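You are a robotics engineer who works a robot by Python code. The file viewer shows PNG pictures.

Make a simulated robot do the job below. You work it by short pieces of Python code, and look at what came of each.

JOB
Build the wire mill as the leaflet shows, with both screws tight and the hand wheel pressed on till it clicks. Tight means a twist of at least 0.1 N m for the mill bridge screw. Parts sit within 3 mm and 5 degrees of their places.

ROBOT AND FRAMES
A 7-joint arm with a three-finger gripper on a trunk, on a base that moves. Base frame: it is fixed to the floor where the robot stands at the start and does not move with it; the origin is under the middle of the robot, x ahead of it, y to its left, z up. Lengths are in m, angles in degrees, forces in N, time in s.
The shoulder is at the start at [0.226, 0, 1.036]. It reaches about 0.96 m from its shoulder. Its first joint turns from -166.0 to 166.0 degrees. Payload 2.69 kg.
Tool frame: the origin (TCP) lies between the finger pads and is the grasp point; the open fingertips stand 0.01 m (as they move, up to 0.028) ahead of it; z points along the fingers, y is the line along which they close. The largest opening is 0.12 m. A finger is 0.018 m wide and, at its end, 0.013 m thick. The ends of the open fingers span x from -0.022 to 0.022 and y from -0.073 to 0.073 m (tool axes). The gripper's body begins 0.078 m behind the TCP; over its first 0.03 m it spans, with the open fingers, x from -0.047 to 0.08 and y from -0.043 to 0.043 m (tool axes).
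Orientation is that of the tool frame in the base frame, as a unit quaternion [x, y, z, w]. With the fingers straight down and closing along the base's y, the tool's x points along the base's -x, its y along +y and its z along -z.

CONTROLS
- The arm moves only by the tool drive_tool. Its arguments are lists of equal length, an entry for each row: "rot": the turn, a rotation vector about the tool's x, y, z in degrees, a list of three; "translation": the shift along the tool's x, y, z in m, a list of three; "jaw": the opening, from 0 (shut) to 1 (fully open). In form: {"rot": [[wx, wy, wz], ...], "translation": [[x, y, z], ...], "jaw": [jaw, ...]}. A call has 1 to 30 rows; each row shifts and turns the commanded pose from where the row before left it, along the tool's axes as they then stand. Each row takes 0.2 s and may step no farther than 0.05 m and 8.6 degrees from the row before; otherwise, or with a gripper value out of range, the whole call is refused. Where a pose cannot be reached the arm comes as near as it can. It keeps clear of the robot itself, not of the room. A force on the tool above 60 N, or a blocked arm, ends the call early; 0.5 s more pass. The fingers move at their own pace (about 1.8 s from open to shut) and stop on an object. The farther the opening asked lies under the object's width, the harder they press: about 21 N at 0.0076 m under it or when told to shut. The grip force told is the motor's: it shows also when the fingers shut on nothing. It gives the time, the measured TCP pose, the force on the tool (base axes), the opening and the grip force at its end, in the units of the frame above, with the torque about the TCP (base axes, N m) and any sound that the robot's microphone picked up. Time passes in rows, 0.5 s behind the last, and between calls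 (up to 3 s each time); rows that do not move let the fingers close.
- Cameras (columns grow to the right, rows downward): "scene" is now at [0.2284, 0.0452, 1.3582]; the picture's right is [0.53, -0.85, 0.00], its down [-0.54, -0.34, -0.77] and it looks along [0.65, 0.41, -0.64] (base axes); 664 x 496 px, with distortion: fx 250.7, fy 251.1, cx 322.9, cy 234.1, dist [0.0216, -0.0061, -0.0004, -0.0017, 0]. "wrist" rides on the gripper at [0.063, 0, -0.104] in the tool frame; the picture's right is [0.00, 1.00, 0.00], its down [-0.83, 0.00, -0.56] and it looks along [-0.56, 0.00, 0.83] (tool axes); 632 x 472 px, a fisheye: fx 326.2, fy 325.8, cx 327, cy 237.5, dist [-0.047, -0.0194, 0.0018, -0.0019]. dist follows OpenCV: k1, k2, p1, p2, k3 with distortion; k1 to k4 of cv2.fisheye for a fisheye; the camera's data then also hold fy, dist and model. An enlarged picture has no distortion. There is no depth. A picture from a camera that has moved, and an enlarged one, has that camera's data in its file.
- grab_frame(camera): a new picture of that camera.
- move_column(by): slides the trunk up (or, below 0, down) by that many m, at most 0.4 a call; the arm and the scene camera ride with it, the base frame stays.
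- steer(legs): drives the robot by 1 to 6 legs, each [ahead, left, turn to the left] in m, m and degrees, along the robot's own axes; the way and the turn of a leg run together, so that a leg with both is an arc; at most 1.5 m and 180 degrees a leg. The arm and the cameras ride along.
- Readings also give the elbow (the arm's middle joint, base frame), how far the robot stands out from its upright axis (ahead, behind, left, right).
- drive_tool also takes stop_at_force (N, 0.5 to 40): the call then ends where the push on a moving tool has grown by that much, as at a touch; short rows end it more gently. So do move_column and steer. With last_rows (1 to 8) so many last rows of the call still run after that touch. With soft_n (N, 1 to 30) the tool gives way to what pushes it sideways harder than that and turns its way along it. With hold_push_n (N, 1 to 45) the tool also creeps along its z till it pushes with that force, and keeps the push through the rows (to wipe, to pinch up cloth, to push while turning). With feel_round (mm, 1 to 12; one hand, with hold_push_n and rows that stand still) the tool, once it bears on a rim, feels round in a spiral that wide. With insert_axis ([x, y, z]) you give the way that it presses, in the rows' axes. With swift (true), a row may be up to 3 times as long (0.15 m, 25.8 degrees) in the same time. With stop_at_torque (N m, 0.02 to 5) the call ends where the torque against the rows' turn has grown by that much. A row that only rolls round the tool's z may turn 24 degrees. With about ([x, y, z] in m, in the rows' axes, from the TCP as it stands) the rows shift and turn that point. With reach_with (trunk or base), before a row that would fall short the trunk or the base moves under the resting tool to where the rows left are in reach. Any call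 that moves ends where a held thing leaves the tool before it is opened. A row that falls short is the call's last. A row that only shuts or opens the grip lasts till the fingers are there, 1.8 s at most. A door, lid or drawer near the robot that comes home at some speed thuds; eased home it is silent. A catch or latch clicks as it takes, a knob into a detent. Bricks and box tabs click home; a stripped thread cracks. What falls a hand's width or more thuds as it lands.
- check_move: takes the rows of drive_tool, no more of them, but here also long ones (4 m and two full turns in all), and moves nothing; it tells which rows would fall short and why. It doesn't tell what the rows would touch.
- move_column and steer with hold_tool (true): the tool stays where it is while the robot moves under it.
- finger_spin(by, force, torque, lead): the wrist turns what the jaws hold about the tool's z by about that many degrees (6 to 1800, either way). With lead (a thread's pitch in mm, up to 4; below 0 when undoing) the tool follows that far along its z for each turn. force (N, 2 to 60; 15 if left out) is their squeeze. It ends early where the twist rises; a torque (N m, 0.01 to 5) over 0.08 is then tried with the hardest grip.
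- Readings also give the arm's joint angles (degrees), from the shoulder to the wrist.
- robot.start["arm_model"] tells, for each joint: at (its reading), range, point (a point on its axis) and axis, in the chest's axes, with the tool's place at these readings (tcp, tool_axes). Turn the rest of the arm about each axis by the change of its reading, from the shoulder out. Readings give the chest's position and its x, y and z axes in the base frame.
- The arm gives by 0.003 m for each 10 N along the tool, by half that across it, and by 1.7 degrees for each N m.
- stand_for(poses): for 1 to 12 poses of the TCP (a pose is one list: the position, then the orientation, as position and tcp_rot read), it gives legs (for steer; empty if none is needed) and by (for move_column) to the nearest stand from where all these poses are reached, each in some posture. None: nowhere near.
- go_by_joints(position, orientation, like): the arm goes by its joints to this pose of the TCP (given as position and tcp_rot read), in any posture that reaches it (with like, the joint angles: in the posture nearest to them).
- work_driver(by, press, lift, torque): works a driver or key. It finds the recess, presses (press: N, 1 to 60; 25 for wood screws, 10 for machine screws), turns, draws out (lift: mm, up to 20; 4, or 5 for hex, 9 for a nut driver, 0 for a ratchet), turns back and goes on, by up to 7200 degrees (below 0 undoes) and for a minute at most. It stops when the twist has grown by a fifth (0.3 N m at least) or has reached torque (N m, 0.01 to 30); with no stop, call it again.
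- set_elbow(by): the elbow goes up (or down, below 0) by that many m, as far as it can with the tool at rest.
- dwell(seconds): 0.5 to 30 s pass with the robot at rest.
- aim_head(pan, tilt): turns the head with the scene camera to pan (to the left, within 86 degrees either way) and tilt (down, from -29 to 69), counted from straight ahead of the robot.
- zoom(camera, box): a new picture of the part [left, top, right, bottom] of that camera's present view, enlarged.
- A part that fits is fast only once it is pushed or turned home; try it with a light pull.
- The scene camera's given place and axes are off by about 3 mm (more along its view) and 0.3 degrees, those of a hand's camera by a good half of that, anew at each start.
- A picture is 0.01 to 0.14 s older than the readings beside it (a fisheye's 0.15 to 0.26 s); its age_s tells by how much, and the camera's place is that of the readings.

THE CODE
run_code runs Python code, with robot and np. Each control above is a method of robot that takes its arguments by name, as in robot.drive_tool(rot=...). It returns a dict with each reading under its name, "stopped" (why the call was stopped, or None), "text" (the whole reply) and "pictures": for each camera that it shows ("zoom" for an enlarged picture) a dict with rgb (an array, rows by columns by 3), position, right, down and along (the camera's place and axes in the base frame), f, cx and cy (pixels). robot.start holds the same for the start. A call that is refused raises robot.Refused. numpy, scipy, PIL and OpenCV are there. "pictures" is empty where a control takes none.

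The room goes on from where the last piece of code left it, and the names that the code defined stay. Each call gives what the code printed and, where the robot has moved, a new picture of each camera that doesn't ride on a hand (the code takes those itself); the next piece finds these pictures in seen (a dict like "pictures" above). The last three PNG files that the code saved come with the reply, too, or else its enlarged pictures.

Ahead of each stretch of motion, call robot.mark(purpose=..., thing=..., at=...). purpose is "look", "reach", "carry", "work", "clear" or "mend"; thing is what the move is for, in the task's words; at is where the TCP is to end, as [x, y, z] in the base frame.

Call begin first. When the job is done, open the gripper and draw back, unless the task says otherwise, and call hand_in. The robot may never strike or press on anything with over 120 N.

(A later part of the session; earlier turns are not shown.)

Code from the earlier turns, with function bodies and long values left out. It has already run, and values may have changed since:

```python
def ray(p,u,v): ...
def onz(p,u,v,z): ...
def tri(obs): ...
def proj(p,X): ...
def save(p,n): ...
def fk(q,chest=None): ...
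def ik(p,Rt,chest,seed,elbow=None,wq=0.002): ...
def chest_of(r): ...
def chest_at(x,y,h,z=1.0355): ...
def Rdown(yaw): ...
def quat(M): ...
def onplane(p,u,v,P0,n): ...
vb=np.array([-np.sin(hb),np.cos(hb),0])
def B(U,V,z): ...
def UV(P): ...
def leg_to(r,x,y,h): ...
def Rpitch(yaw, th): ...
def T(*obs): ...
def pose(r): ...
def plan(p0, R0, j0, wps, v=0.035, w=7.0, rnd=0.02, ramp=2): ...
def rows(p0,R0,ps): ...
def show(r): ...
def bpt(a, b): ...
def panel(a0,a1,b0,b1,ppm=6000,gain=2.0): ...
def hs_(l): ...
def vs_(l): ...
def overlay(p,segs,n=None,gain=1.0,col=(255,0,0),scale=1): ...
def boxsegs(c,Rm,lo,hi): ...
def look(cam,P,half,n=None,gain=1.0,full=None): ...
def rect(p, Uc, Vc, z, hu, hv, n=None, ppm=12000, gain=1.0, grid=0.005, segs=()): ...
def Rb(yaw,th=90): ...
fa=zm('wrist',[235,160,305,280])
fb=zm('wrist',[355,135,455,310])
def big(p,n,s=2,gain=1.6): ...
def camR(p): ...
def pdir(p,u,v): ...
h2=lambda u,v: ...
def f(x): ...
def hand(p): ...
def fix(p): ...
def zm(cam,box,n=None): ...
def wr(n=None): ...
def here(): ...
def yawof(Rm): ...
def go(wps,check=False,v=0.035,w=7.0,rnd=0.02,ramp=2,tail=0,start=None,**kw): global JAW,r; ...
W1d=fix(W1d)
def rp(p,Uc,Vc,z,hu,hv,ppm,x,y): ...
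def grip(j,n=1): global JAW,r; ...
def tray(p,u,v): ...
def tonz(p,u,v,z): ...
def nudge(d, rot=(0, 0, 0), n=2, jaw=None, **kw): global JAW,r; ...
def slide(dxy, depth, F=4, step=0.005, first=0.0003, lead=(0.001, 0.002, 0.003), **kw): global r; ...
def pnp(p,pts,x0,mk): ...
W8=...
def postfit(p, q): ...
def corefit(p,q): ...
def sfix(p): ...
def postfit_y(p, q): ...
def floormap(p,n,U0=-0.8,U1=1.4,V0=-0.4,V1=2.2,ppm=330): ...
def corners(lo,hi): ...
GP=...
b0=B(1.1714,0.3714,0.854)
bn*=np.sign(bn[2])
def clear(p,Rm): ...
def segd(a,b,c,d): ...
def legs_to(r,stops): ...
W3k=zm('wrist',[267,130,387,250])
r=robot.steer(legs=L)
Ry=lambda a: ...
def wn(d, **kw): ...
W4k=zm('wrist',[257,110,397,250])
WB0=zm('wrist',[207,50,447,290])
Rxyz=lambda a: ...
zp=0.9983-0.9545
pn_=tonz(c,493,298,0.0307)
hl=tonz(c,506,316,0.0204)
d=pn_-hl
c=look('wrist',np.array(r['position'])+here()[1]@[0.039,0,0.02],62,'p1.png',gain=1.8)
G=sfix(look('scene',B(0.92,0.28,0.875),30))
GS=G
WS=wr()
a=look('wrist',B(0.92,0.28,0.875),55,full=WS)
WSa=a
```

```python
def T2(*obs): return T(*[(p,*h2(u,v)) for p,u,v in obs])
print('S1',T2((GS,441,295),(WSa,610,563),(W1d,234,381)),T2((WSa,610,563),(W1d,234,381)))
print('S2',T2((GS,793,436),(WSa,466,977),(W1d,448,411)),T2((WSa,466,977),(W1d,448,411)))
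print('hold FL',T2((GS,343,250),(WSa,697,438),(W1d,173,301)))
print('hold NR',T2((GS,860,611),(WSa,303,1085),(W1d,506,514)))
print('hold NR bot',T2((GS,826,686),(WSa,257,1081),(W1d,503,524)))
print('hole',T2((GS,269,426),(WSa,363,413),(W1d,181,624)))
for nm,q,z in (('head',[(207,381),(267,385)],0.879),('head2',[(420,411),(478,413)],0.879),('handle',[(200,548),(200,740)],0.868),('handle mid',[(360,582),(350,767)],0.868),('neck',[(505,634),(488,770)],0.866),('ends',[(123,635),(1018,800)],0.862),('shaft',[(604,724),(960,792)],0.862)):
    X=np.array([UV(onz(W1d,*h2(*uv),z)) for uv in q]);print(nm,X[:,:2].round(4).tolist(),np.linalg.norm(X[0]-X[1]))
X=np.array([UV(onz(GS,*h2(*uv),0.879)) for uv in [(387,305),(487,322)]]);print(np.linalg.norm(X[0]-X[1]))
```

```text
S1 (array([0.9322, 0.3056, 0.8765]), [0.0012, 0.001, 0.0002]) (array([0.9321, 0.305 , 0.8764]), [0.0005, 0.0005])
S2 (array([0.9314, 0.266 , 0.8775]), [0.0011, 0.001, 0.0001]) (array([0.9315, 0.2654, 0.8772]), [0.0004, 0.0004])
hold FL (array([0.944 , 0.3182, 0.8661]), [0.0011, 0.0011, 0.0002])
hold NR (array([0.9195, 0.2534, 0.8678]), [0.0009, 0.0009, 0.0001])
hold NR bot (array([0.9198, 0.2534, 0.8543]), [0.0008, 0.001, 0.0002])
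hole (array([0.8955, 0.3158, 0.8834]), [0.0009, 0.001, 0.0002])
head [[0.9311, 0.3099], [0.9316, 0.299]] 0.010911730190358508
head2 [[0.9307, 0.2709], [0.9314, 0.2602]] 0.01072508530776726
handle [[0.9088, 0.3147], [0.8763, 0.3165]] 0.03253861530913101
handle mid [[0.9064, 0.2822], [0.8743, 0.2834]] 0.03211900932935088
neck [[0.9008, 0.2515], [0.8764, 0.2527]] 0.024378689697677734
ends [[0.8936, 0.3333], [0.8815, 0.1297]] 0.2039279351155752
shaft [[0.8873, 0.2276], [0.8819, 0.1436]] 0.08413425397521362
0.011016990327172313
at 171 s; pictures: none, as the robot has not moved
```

```python
def tonx(p,u,v,x):
    o,d=tray(p,u,v);return o+d*(x-o[0])/d[0]
fb_=fix(fb)
for nm,p_,uv in (('0',W4k,(650,370)),('25',W4k,(925,355)),('25b',W3k,(985,181)),('32',W8,(1135,181)),('43',fb_,(460,119)),('54',WB0,(945,603))):
    print(nm,tonx(p_,*h2(*uv),0.0223)*1000)
for nm,p_,uv in (('0',W4k,(612,626)),('25',W4k,(362,605)),('43',fix(fa),(690,157))):
    print(nm,tonx(p_,*h2(*uv),0.0093)*1000)
```

```text
0 [22.3     0.3843 20.9108]
25 [22.3    13.3904 23.4195]
25b [22.3    13.484  23.1991]
32 [22.3    19.4243 23.3195]
43 [22.3    22.7135 23.3535]
54 [22.3    28.352  22.4682]
0 [ 9.3    -1.3612 21.699 ]
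25 [  9.3    -13.9076  24.181 ]
43 [  9.3    -22.7913  24.1607]
at 171 s; pictures: none, as the robot has not moved
```

```python
t,Rm=here();u_=UV(t)
robot.mark(purpose='clear',thing='bridge',at=B(u_[0],u_[1],1.02).tolist())
nudge([0,0,0.001],n=1)
grip(0.53)
robot.mark(purpose='reach',thing='first screw',at=B(0.9315,0.2656,0.8985).tolist())
Ra=Rb(-2)
wps=[(B(u_[0],u_[1],1.015),Rm,0.53),(B(0.84,0.235,1.02),Rb(45),0.35),(B(0.885,0.26,0.99),Rb(8),0.2),(B(0.925,0.2656,0.945),Ra,0.15),(B(0.9315,0.2656,0.922),Ra,0.15)]
ps=go(wps,check=True,v=0.03,w=8,rnd=0.008)
def backclear(p,Rm):
    Y=np.concatenate([GP[k] for k in ('cam','body','flange')])@Rm.T+p;Y=Y[Y[:,2]<1.125]
    return round(-1000*(((Y-b0)@bn).max()+0.004))
print([backclear(p_,R_) for p_,R_,j in ps])
go(wps,v=0.03,w=8,rnd=0.008)
W2=wr('p1.png')
W2k=look('wrist',B(0.9315,0.2656,0.877),55,full=W2)
rect(W2k,0.9315,0.2656,0.877,0.02,0.02,'p2.png',ppm=18000,gain=1.0)
G=sfix(look('scene',B(0.80,0.2,0.95),45,'p3.png',gain=1.3))
```

```text
t 171.2 UVz [0.7996 0.2005 0.9857] yaw 89.42 z [ 0.004  0.002 -1.   ] F [2.2, 2.3, 0.8] T [-0.04, 0.0, 0.04] w 0.0541 20.8 q [70.6, 104.6, -66.5, 122.3, -65.0, 100.9, -32.0] elb [ 0.583 -0.08   1.139] stop None
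    ["joints allow a turn about the tool's z of: [70.0, -140.0]"]
   cam-tcp [0.7982 0.1996 0.9851] 89.46 [ 0.0044 -0.0005 -1.    ]
t 172.2 UVz [0.7997 0.2005 0.9857] yaw 89.42 z [ 0.004  0.002 -1.   ] F [-0.3, -0.8, 0.1] T [-0.01, -0.01, -0.01] w 0.0637 0.1 q [70.6, 104.6, -66.6, 122.2, -65.0, 100.9, -32.0] elb [ 0.583 -0.08   1.134] stop None
    ['mean force: [-0.07, 0.42, -0.73]', "joints allow a turn about the tool's z of: [70.0, -140.0]"]
16 every row is in reach
[154, 169, 159, 146, 131, 117, 104, 94, 85, 56, 50, 45, 39, 33, 35, 38]
t 175.8 UVz [0.932  0.266  0.9196] yaw -1.7 z [-0.002 -0.002 -1.   ] F [-0.5, -0.3, -0.4] T [-0.05, -0.02, -0.01] w 0.0188 0.1 q [49.3, 109.6, -88.2, 101.1, -70.4, 88.1, 53.9] elb [0.686 0.005 1.154] stop None
    ["joints allow a turn about the tool's z of: [120.0, -230.0]"]
   cam-tcp [0.9323 0.2653 0.9195] err mm [ 0.7906 -0.2619 -2.5122] rot err [-0.09  0.03  0.23]
at 176 s; pictures: scene, p1.png, p2.png, p3.png
```

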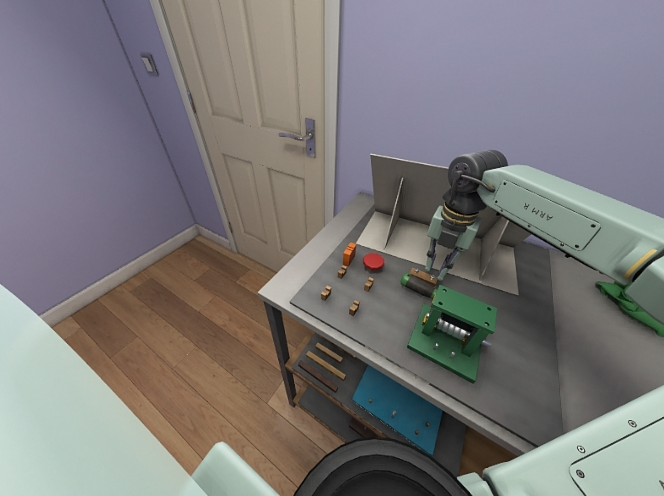

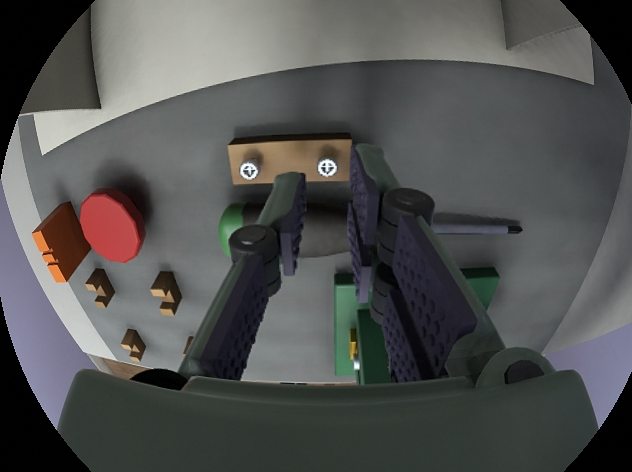

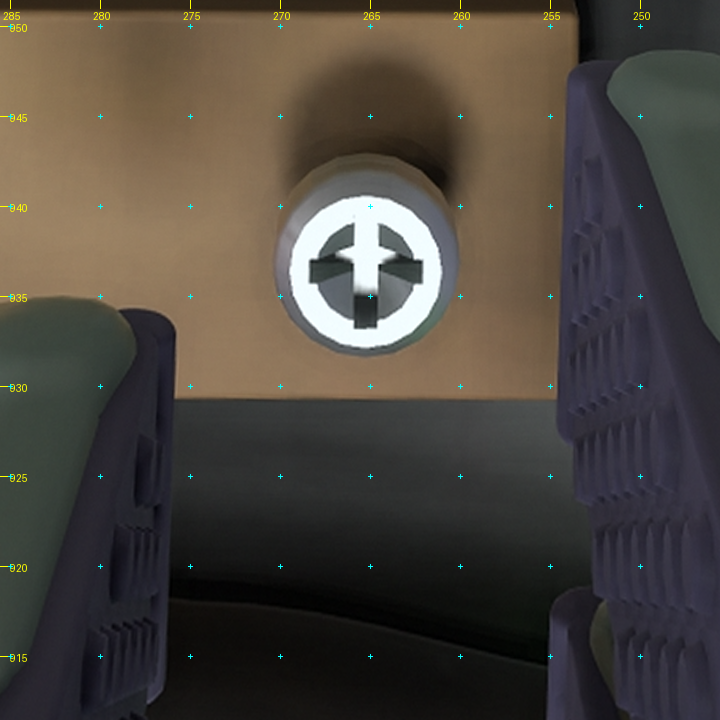

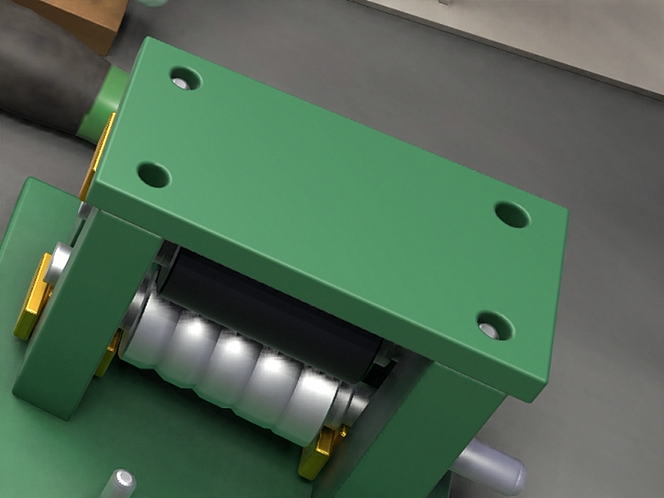

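```python
a=zm('wrist',[220,110,370,210]);big(a,'p1.png',gain=1.0);WSb=a
G=sfix(look('scene',B(0.93,0.28,0.885),30));big(G,'p2.png',gain=1.3)
```

```text
at 176 s; pictures: p1.png, p2.png
```

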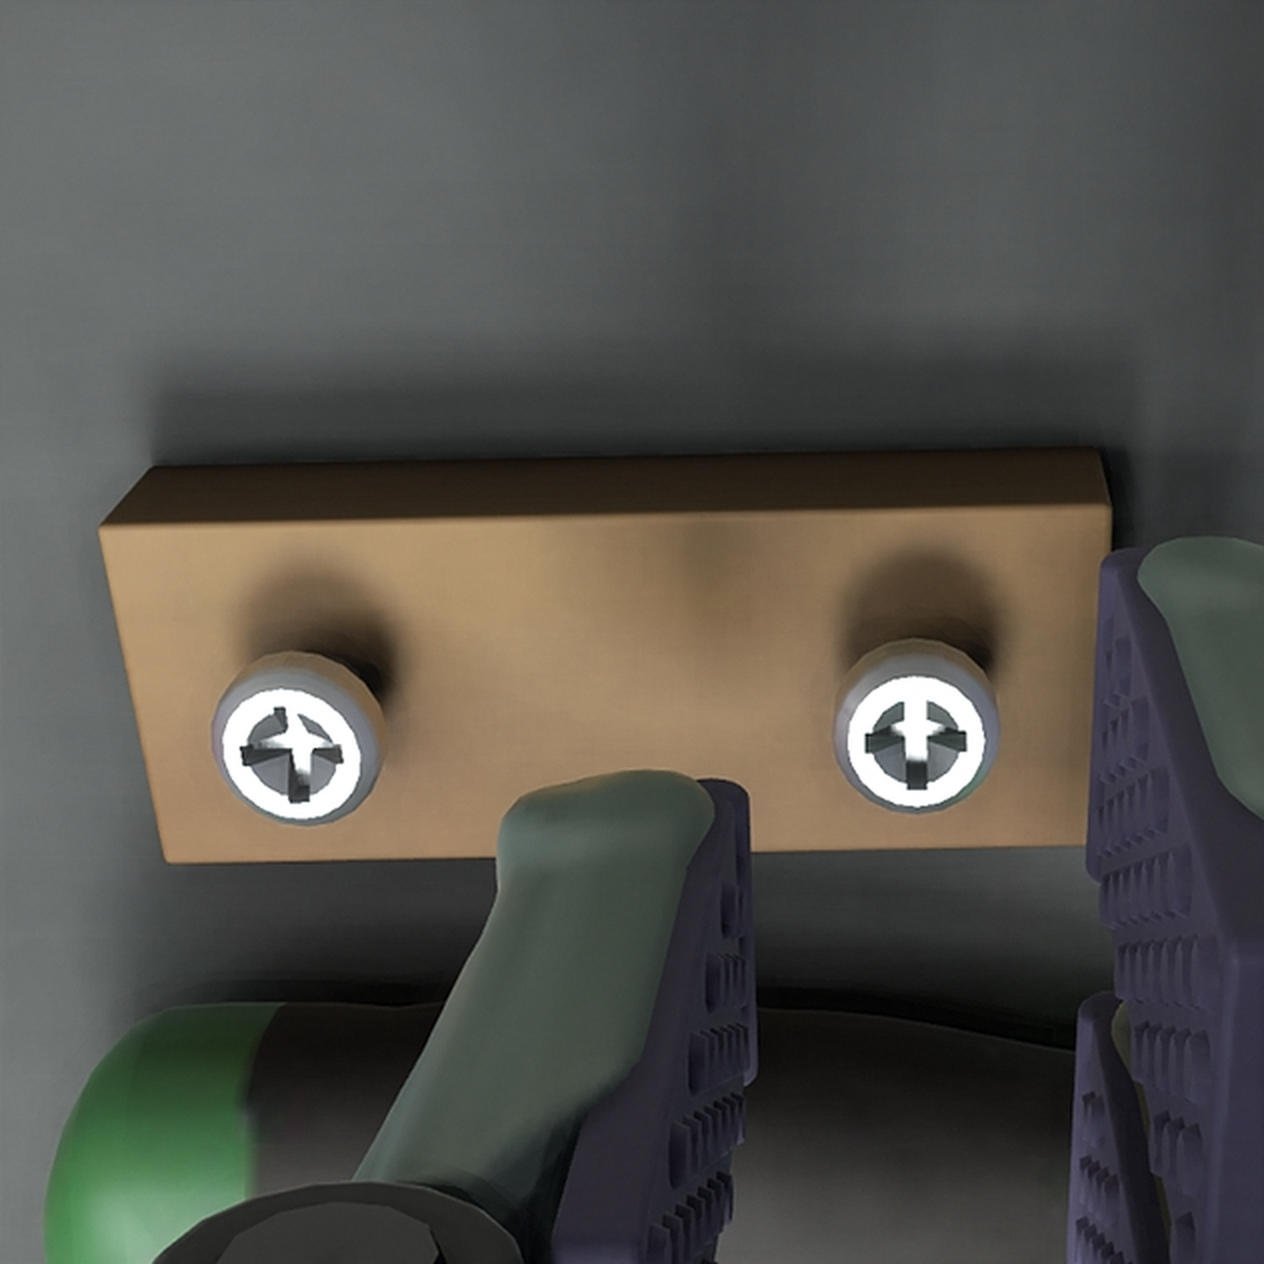

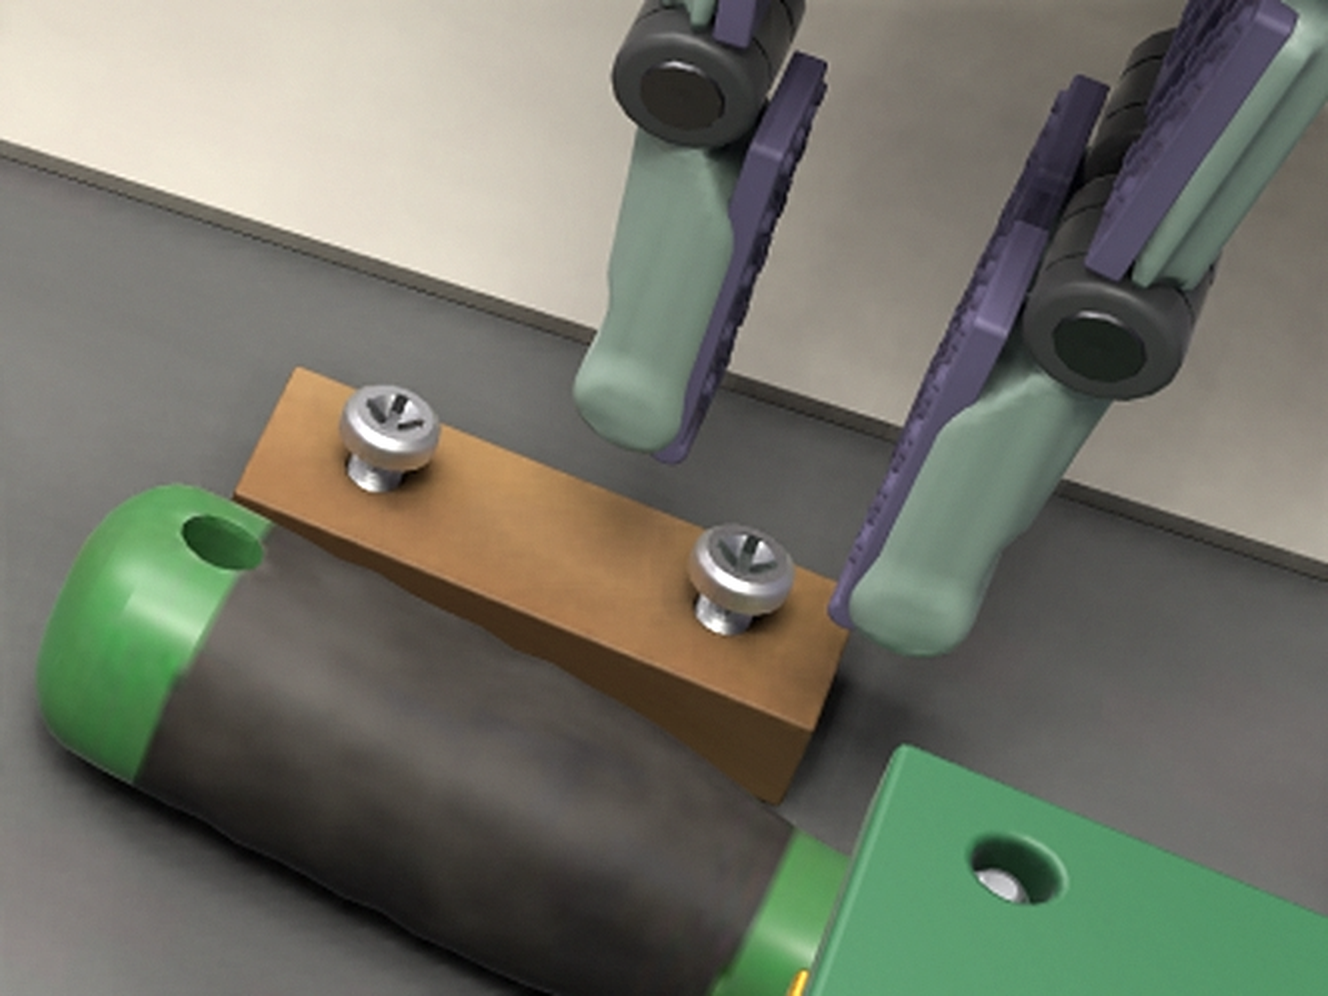

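```python
for z in (0.873,0.875,0.877):
    X=np.array([UV(onz(WSb,*h2(*q),z)) for q in [(292,754),(916,742)]]);Y=np.array([UV(onz(WSb,*h2(*q),z-0.01)) for q in [(100,526),(1110,505),(166,864)]])
    print(z,X[:,:2].round(4).tolist(),np.linalg.norm(X[0]-X[1]),np.linalg.norm(Y[0]-Y[1]),np.linalg.norm(Y[0]-Y[2]))
print(T2((WSb,292,754),(WSa,610,563),(W1d,234,381)),T2((WSb,916,742),(WSa,466,977),(W1d,448,411)))
print(T2((WSb,292,754),(G,395,412)),T2((WSb,916,742),(G,747,553)))
# fingertip seen by the head camera vs. by the hand's own model
for X,uv in (((-0.0093,-0.0094,0.0245),(684,459)),((-0.0223,0.0094,0.0245),(832,619))):
    P=WSb['tcp']+WSb['Rt']@X;o,d=ray(G,*h2(*uv));print(UV(P),UV(o+d*((P-o)@d)-P)*1000)
```

```text
0.873 [[0.935, 0.3051], [0.9348, 0.2653]] 0.03976080486171048 0.06507646800874023 0.023581590901270433
0.875 [[0.9358, 0.3045], [0.9356, 0.2653]] 0.03923312682931979 0.06426656059010592 0.023288106850913353
0.877 [[0.9366, 0.304], [0.9364, 0.2653]] 0.03870544879692909 0.06345665317147162 0.02299462280055605
(array([0.9341, 0.3057, 0.8719]), [0.0005, 0.0008, 0.0012]) (array([0.9338, 0.2655, 0.872 ]), [0.0006, 0.0009, 0.0014])
(array([0.9354, 0.3059, 0.8738]), [0.001, 0.001]) (array([0.9353, 0.2661, 0.8741]), [0.0008, 0.0008])
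[0.9233 0.275  0.895 ] [0.2212 1.5142 0.2386]
[0.9097 0.2566 0.895 ] [-0.3755  0.639  -0.4127]
at 176 s; pictures: none, as the robot has not moved
```

```python
robot.mark(purpose='reach',thing='first screw',at=B(0.935,0.2663,0.8935).tolist())
Ra=Rb(-2)
go([(B(0.935,0.2663,0.91),Ra,0.15),(B(0.935,0.2663,0.8935),Ra,0.15)],v=0.008,rnd=0.003,ramp=1,stop_at_force=3)
WS1=zm('wrist',[277,140,377,240]);big(WS1,'p1.png',gain=1.0)
G=sfix(look('scene',B(0.93,0.266,0.875),22,'p2.png',gain=1.3))
```

```text
t 177.4 UVz [0.9347 0.2668 0.8943] yaw -2.16 z [-0.002  0.002 -1.   ] F [0.3, -0.3, -0.1] T [0.0, 0.01, 0.0] w 0.0188 0.0 q [49.0, 107.9, -90.4, 101.8, -72.3, 86.1, 54.6] elb [ 0.693 -0.     1.144] stop None
    ["joints allow a turn about the tool's z of: [120.0, -230.0]"]
   cam-tcp [0.9333 0.2663 0.8945] err mm [-1.7115  0.0284  1.049 ] rot err [ 0.11  0.21 -0.12]
at 177 s; pictures: scene, p1.png, p2.png
```

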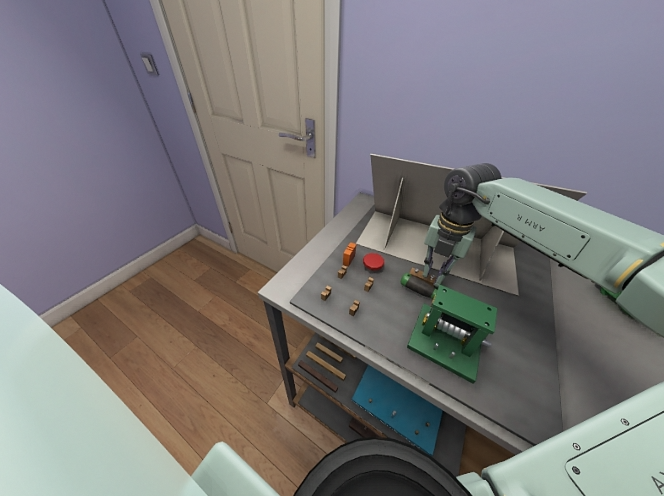

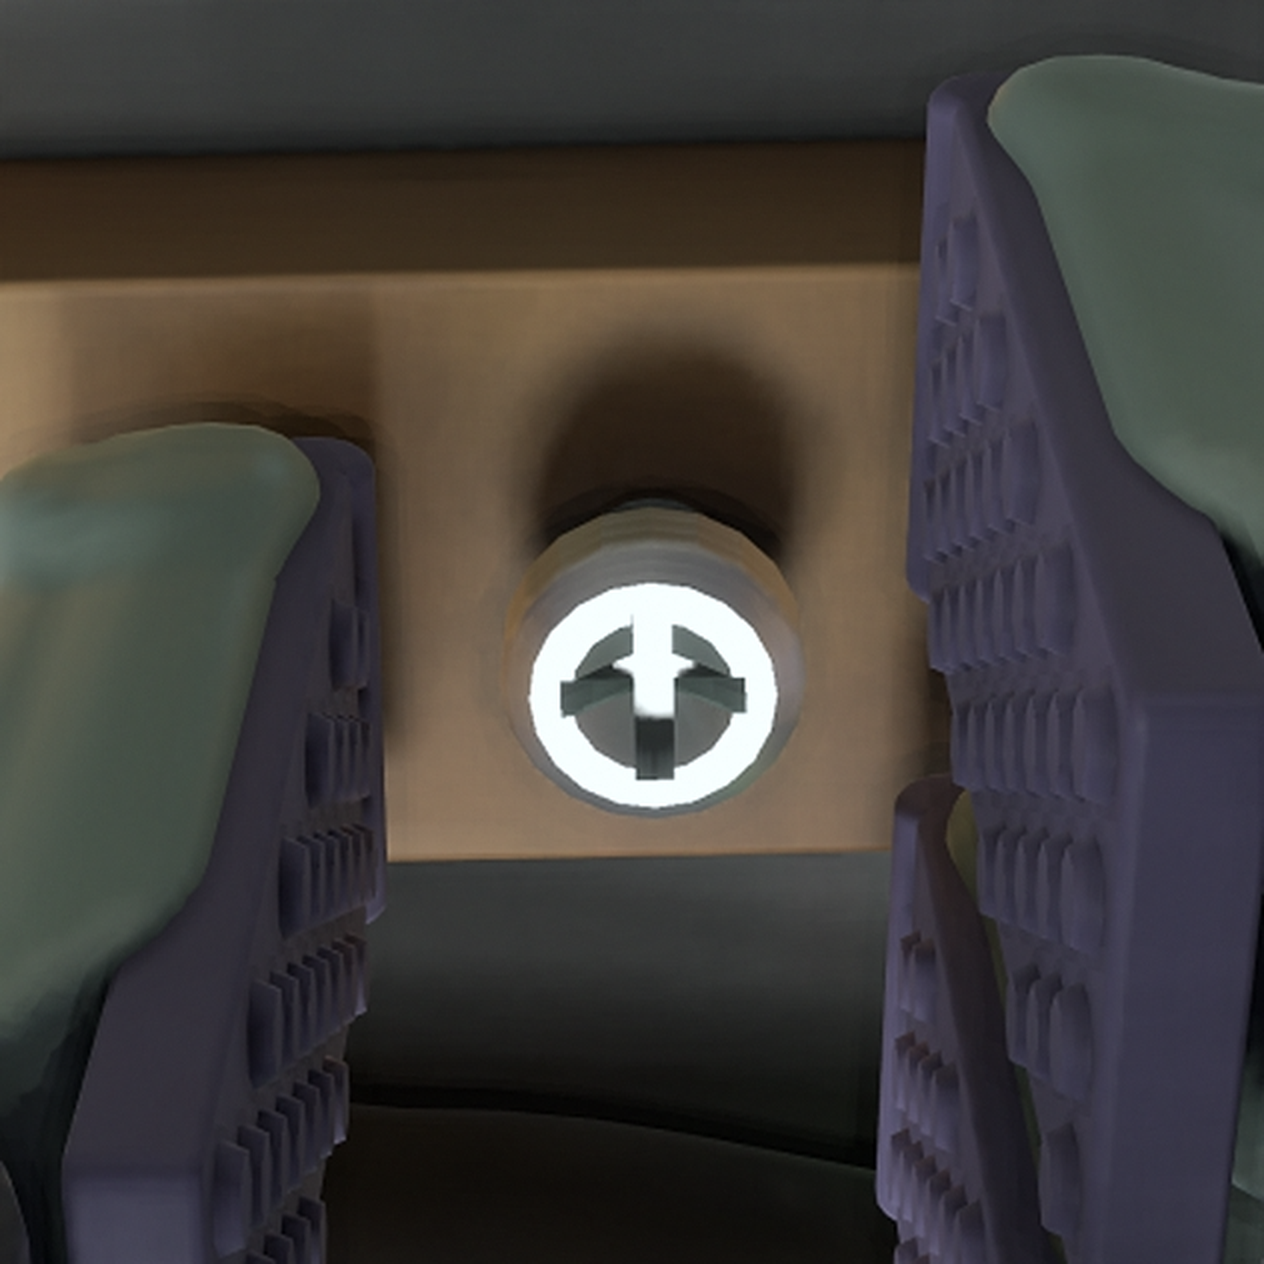

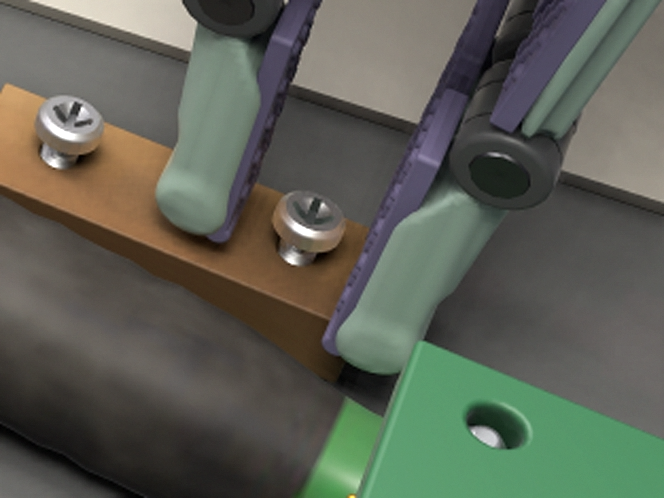

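```python
for z in (0.019,0.020,0.021,0.022):
    print(z,tonz(WS1,*h2(654,695),z)*1000,(tonz(WS1,*h2(778,695),z)-tonz(WS1,*h2(529,695),z))*1000)
print((onz(WSb,*h2(985,742),0.8732)-onz(WSb,*h2(847,742),0.8732))@vb)
grip(0.0)
WS2=zm('wrist',[277,140,377,240]);big(WS2,'p1.png',gain=1.0)
```

```text
0.019 [ 1.9966  0.4328 19.    ] [0.0556 8.5848 0.    ]
0.02 [ 1.5094  0.4411 20.    ] [0.0561 8.6544 0.    ]
0.021 [ 1.0222  0.4494 21.    ] [0.0565 8.7241 0.    ]
0.022 [ 0.5349  0.4577 22.    ] [0.057  8.7937 0.    ]
-0.008754140793182735
t 178.1 UVz [0.9348 0.2668 0.8942] yaw -2.16 z [-0.002  0.002 -1.   ] F [0.2, -1.7, 0.5] T [0.02, 0.01, -0.04] w 0.0088 21.0 q [49.0, 107.9, -90.4, 101.8, -72.3, 86.1, 54.6] elb [ 0.693 -0.     1.144] stop None
    ['mean force: [0.36, -0.17, 0.25]', "joints allow a turn about the tool's z of: [120.0, -230.0]"]
at 178 s; pictures: scene, p1.png
```

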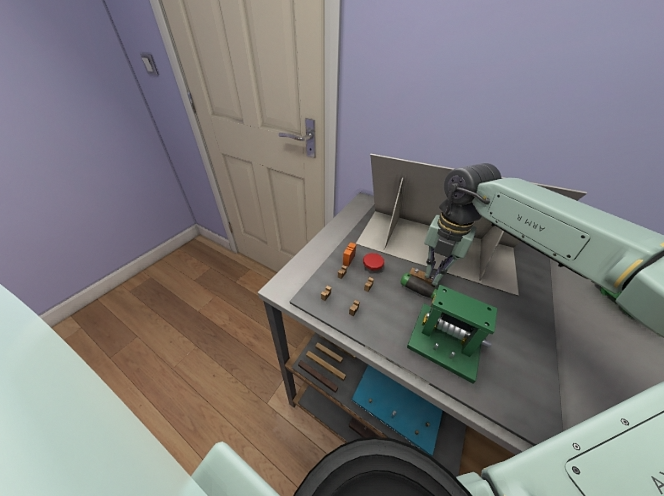

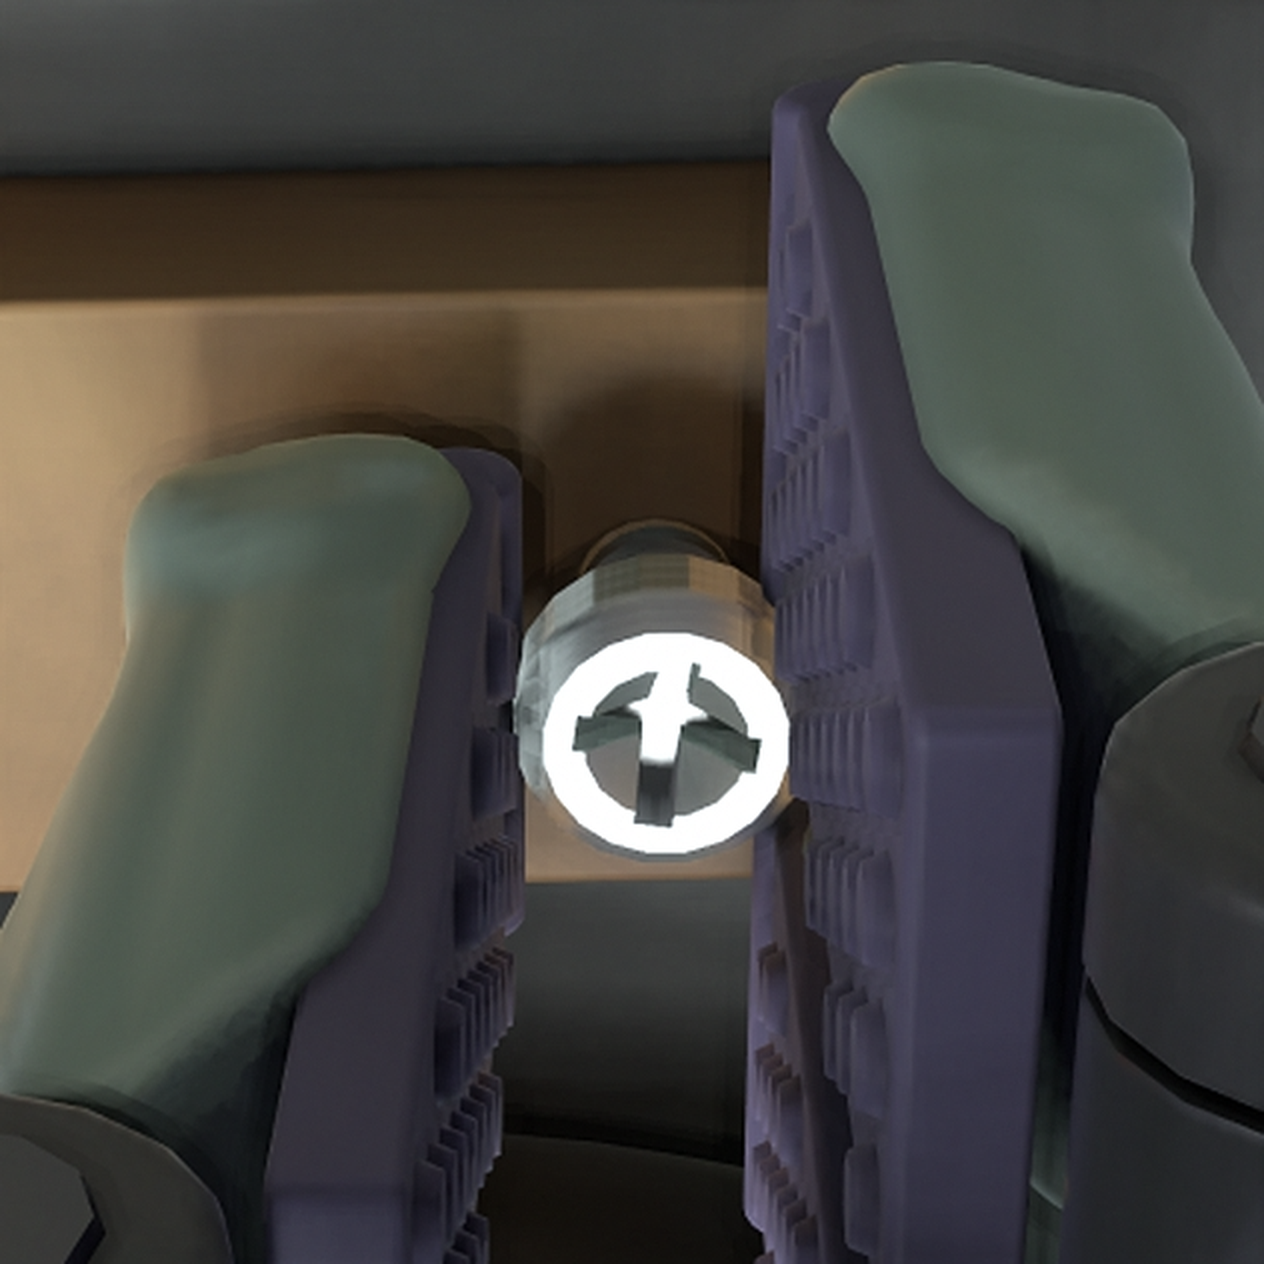

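```python
robot.mark(purpose='carry',thing='first screw',at=B(0.7818,0.2403,0.993).tolist())
t,Rm=here()
go([(t+[0,0,0.028],Rm,0)],v=0.008,ramp=2)
WS2=zm('wrist',[277,140,377,240]);big(WS2,'p1.png',gain=1.0)
G=sfix(look('scene',B(0.93,0.272,0.885),25));big(G,'p2.png',gain=1.3)
```

```text
t 179.6 UVz [0.9336 0.267  0.9232] yaw -2.16 z [-0.002  0.002 -1.   ] F [0.6, 0.0, 0.6] T [0.0, 0.01, 0.0] w 0.0088 20.9 q [49.0, 109.8, -88.1, 100.5, -69.9, 88.3, 53.9] elb [0.684 0.007 1.155] stop None
    ["joints allow a turn about the tool's z of: [120.0, -230.0]"]
   cam-tcp [0.933  0.2667 0.9216] err mm [-0.4191  0.5196 -0.8957] rot err [0.01 0.01 0.07]
at 180 s; pictures: scene, p1.png, p2.png
```

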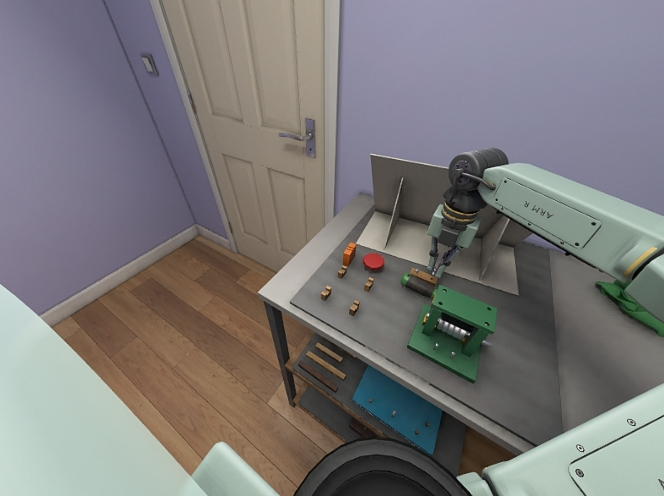

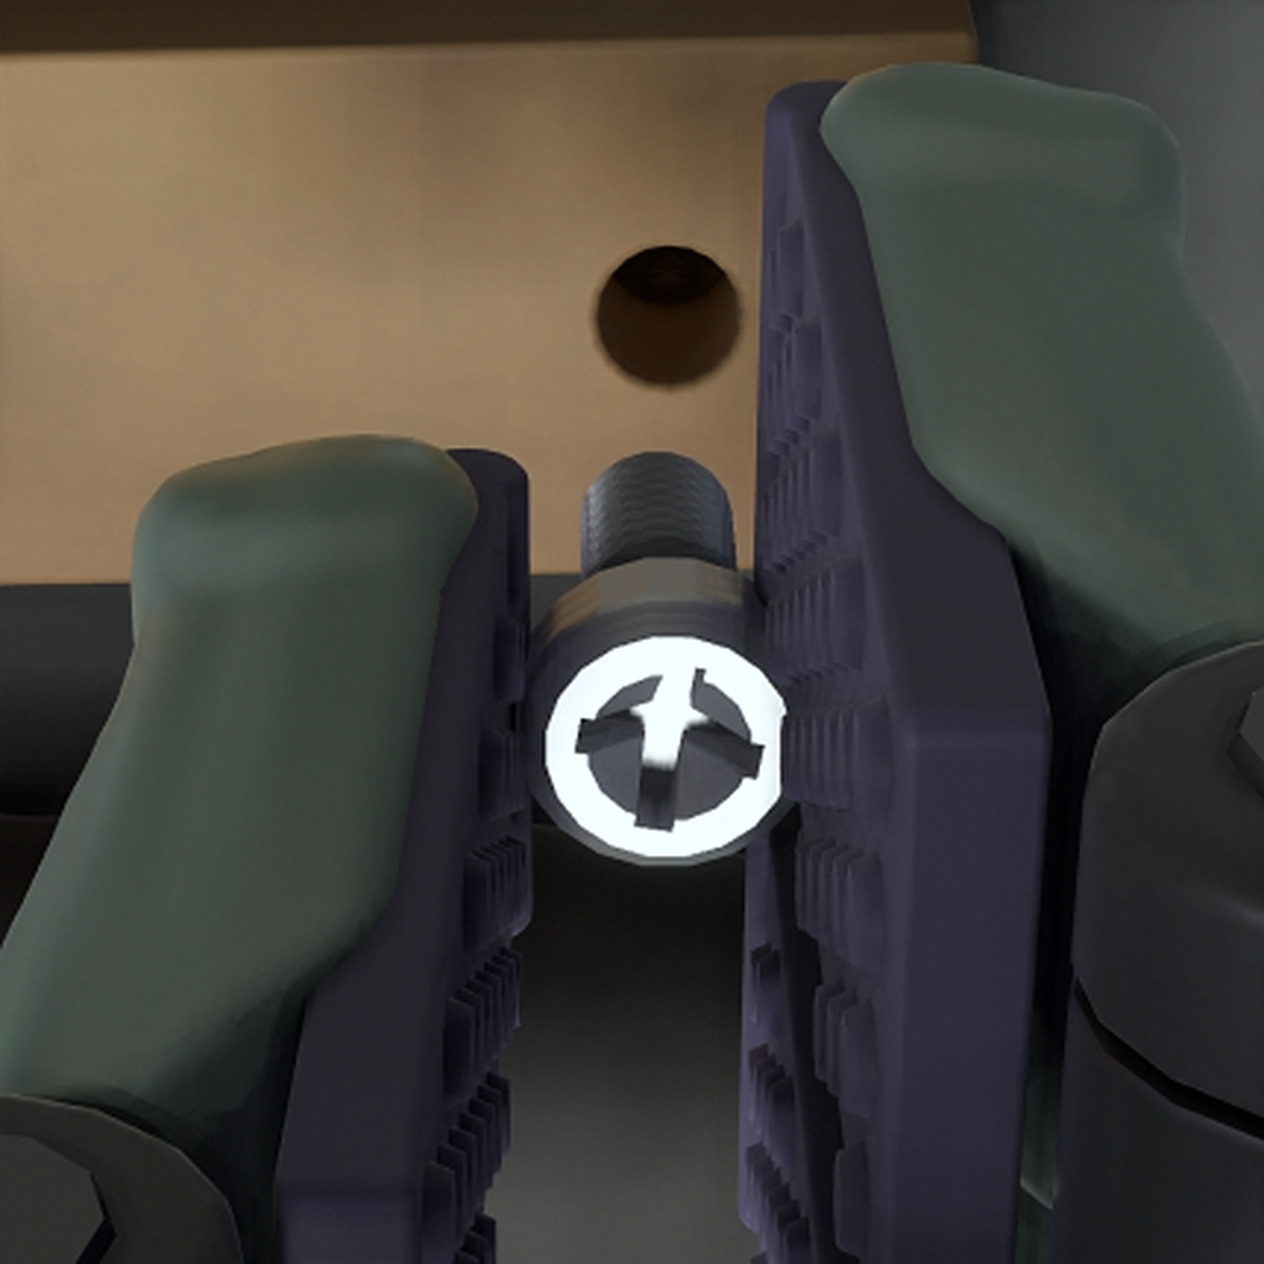

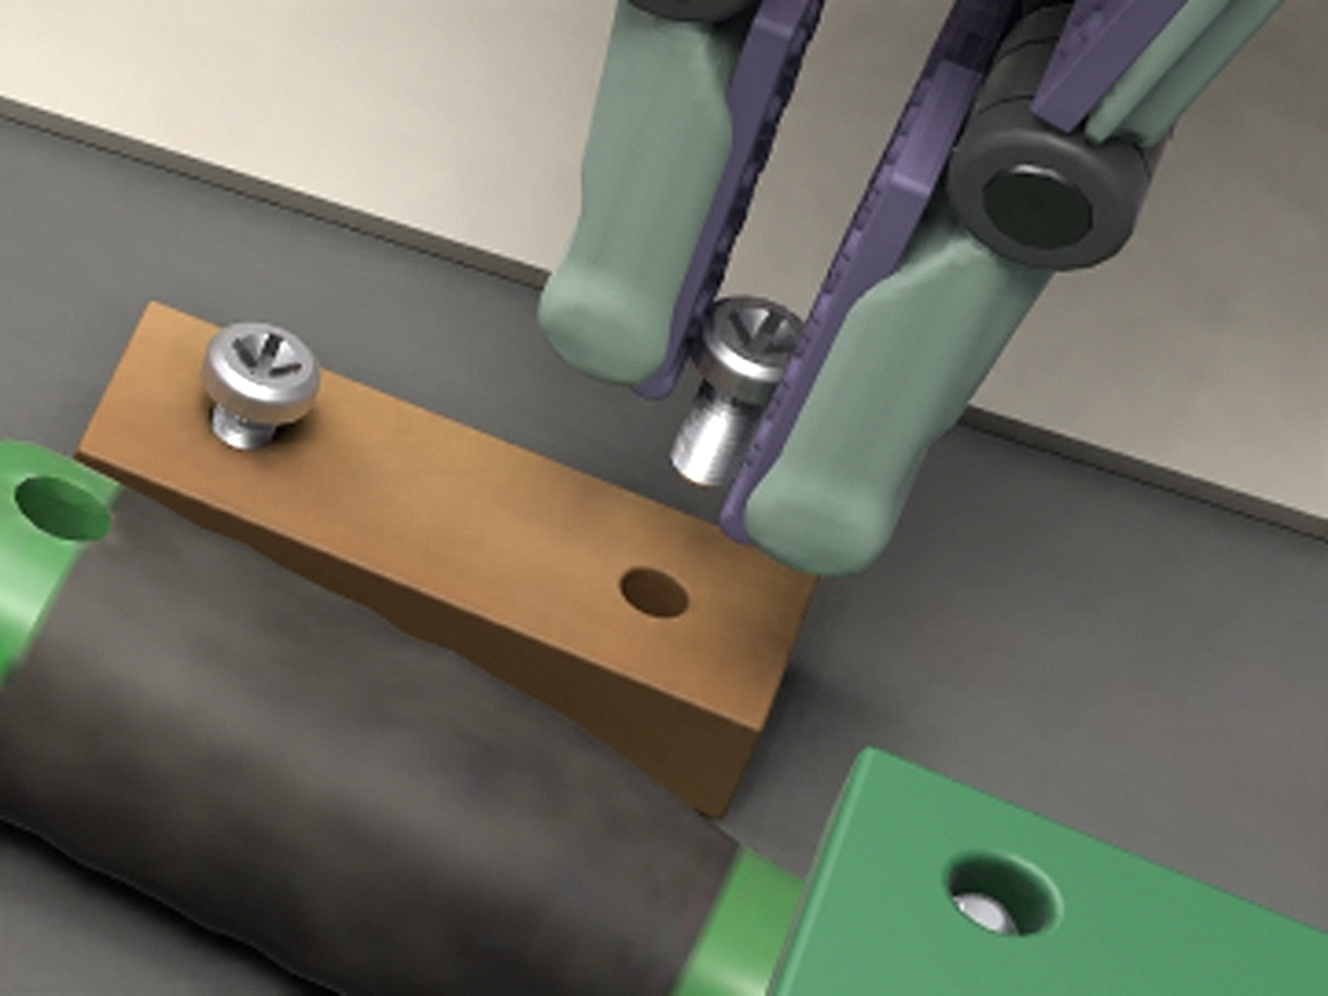

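```python
def TT(w_,*obs):
    x,e=tri([(p,*h2(u,v)) for p,u,v in obs]);return w_['Rt'].T@(x-w_['tcp'])*1000,e
hd=TT(WS2,(WS2,667,747),(G,755,327));tpp=TT(WS2,(WS2,658,520),(G,706,461));print(hd,tpp,tpp[0]-hd[0])
print(tonz(WS2,*h2(667,747),0.0205)*1000,(tonz(WS2,*h2(790,747),0.0205)-tonz(WS2,*h2(545,747),0.0205))*1000)
for z in (0.038,0.040,0.042): print(z,tonz(WS2,*h2(659,452),z)*1000,(tonz(WS2,*h2(735,520),z)-tonz(WS2,*h2(582,520),z))*1000)
```

```text
(array([ 0.1192, -0.026 , 18.7437]), [0.0009, 0.0009]) (array([ 0.5304,  0.1469, 37.2467]), [0.0005, 0.0005]) [ 0.4112  0.1729 18.503 ]
[-0.7475  0.9211 20.5   ] [0.0559 8.6193 0.    ]
0.038 [ 3.0098  0.6881 38.    ] [0.0381 5.9269 0.    ]
0.04 [ 2.1797  0.706  40.    ] [0.0387 6.0102 0.    ]
0.042 [ 1.3497  0.724  42.    ] [ 0.0392  6.0935 -0.    ]
at 180 s; pictures: none, as the robot has not moved
```

```python
t,Rm=here();Ra=Rb(0)
tp=B(0.7818,0.2403,1.006)-Ra@[0,0.0007,0]
go([(B(0.90,0.268,0.975),Rm,0),(B(0.855,0.265,1.02),Ra,0),(tp+[0,0,0.017],Ra,0),(tp,Ra,0)],v=0.022,rnd=0.008,ramp=3)
WS2=zm('wrist',[277,130,377,230]);big(WS2,'p1.png',gain=1.0)
G=sfix(look('scene',B(0.782,0.24,0.97),25));big(G,'p2.png',gain=1.3)
```

```text
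t 182.8 UVz [0.7818 0.2414 1.0066] yaw -0.21 z [ 0.    -0.002 -1.   ] F [0.3, -0.1, -0.2] T [0.0, 0.0, 0.0] w 0.0088 21.0 q [68.1, 111.4, -65.2, 123.2, -58.5, 97.4, 62.4] elb [ 0.594 -0.055  1.179] stop None
    ["joints allow a turn about the tool's z of: [40.0, -240.0]"]
   cam-tcp [0.7824 0.2411 1.0061] err mm [0.5985 0.1097 0.0655] rot err [-0.01 -0.07 -0.21]
at 183 s; pictures: scene, p1.png, p2.png
```

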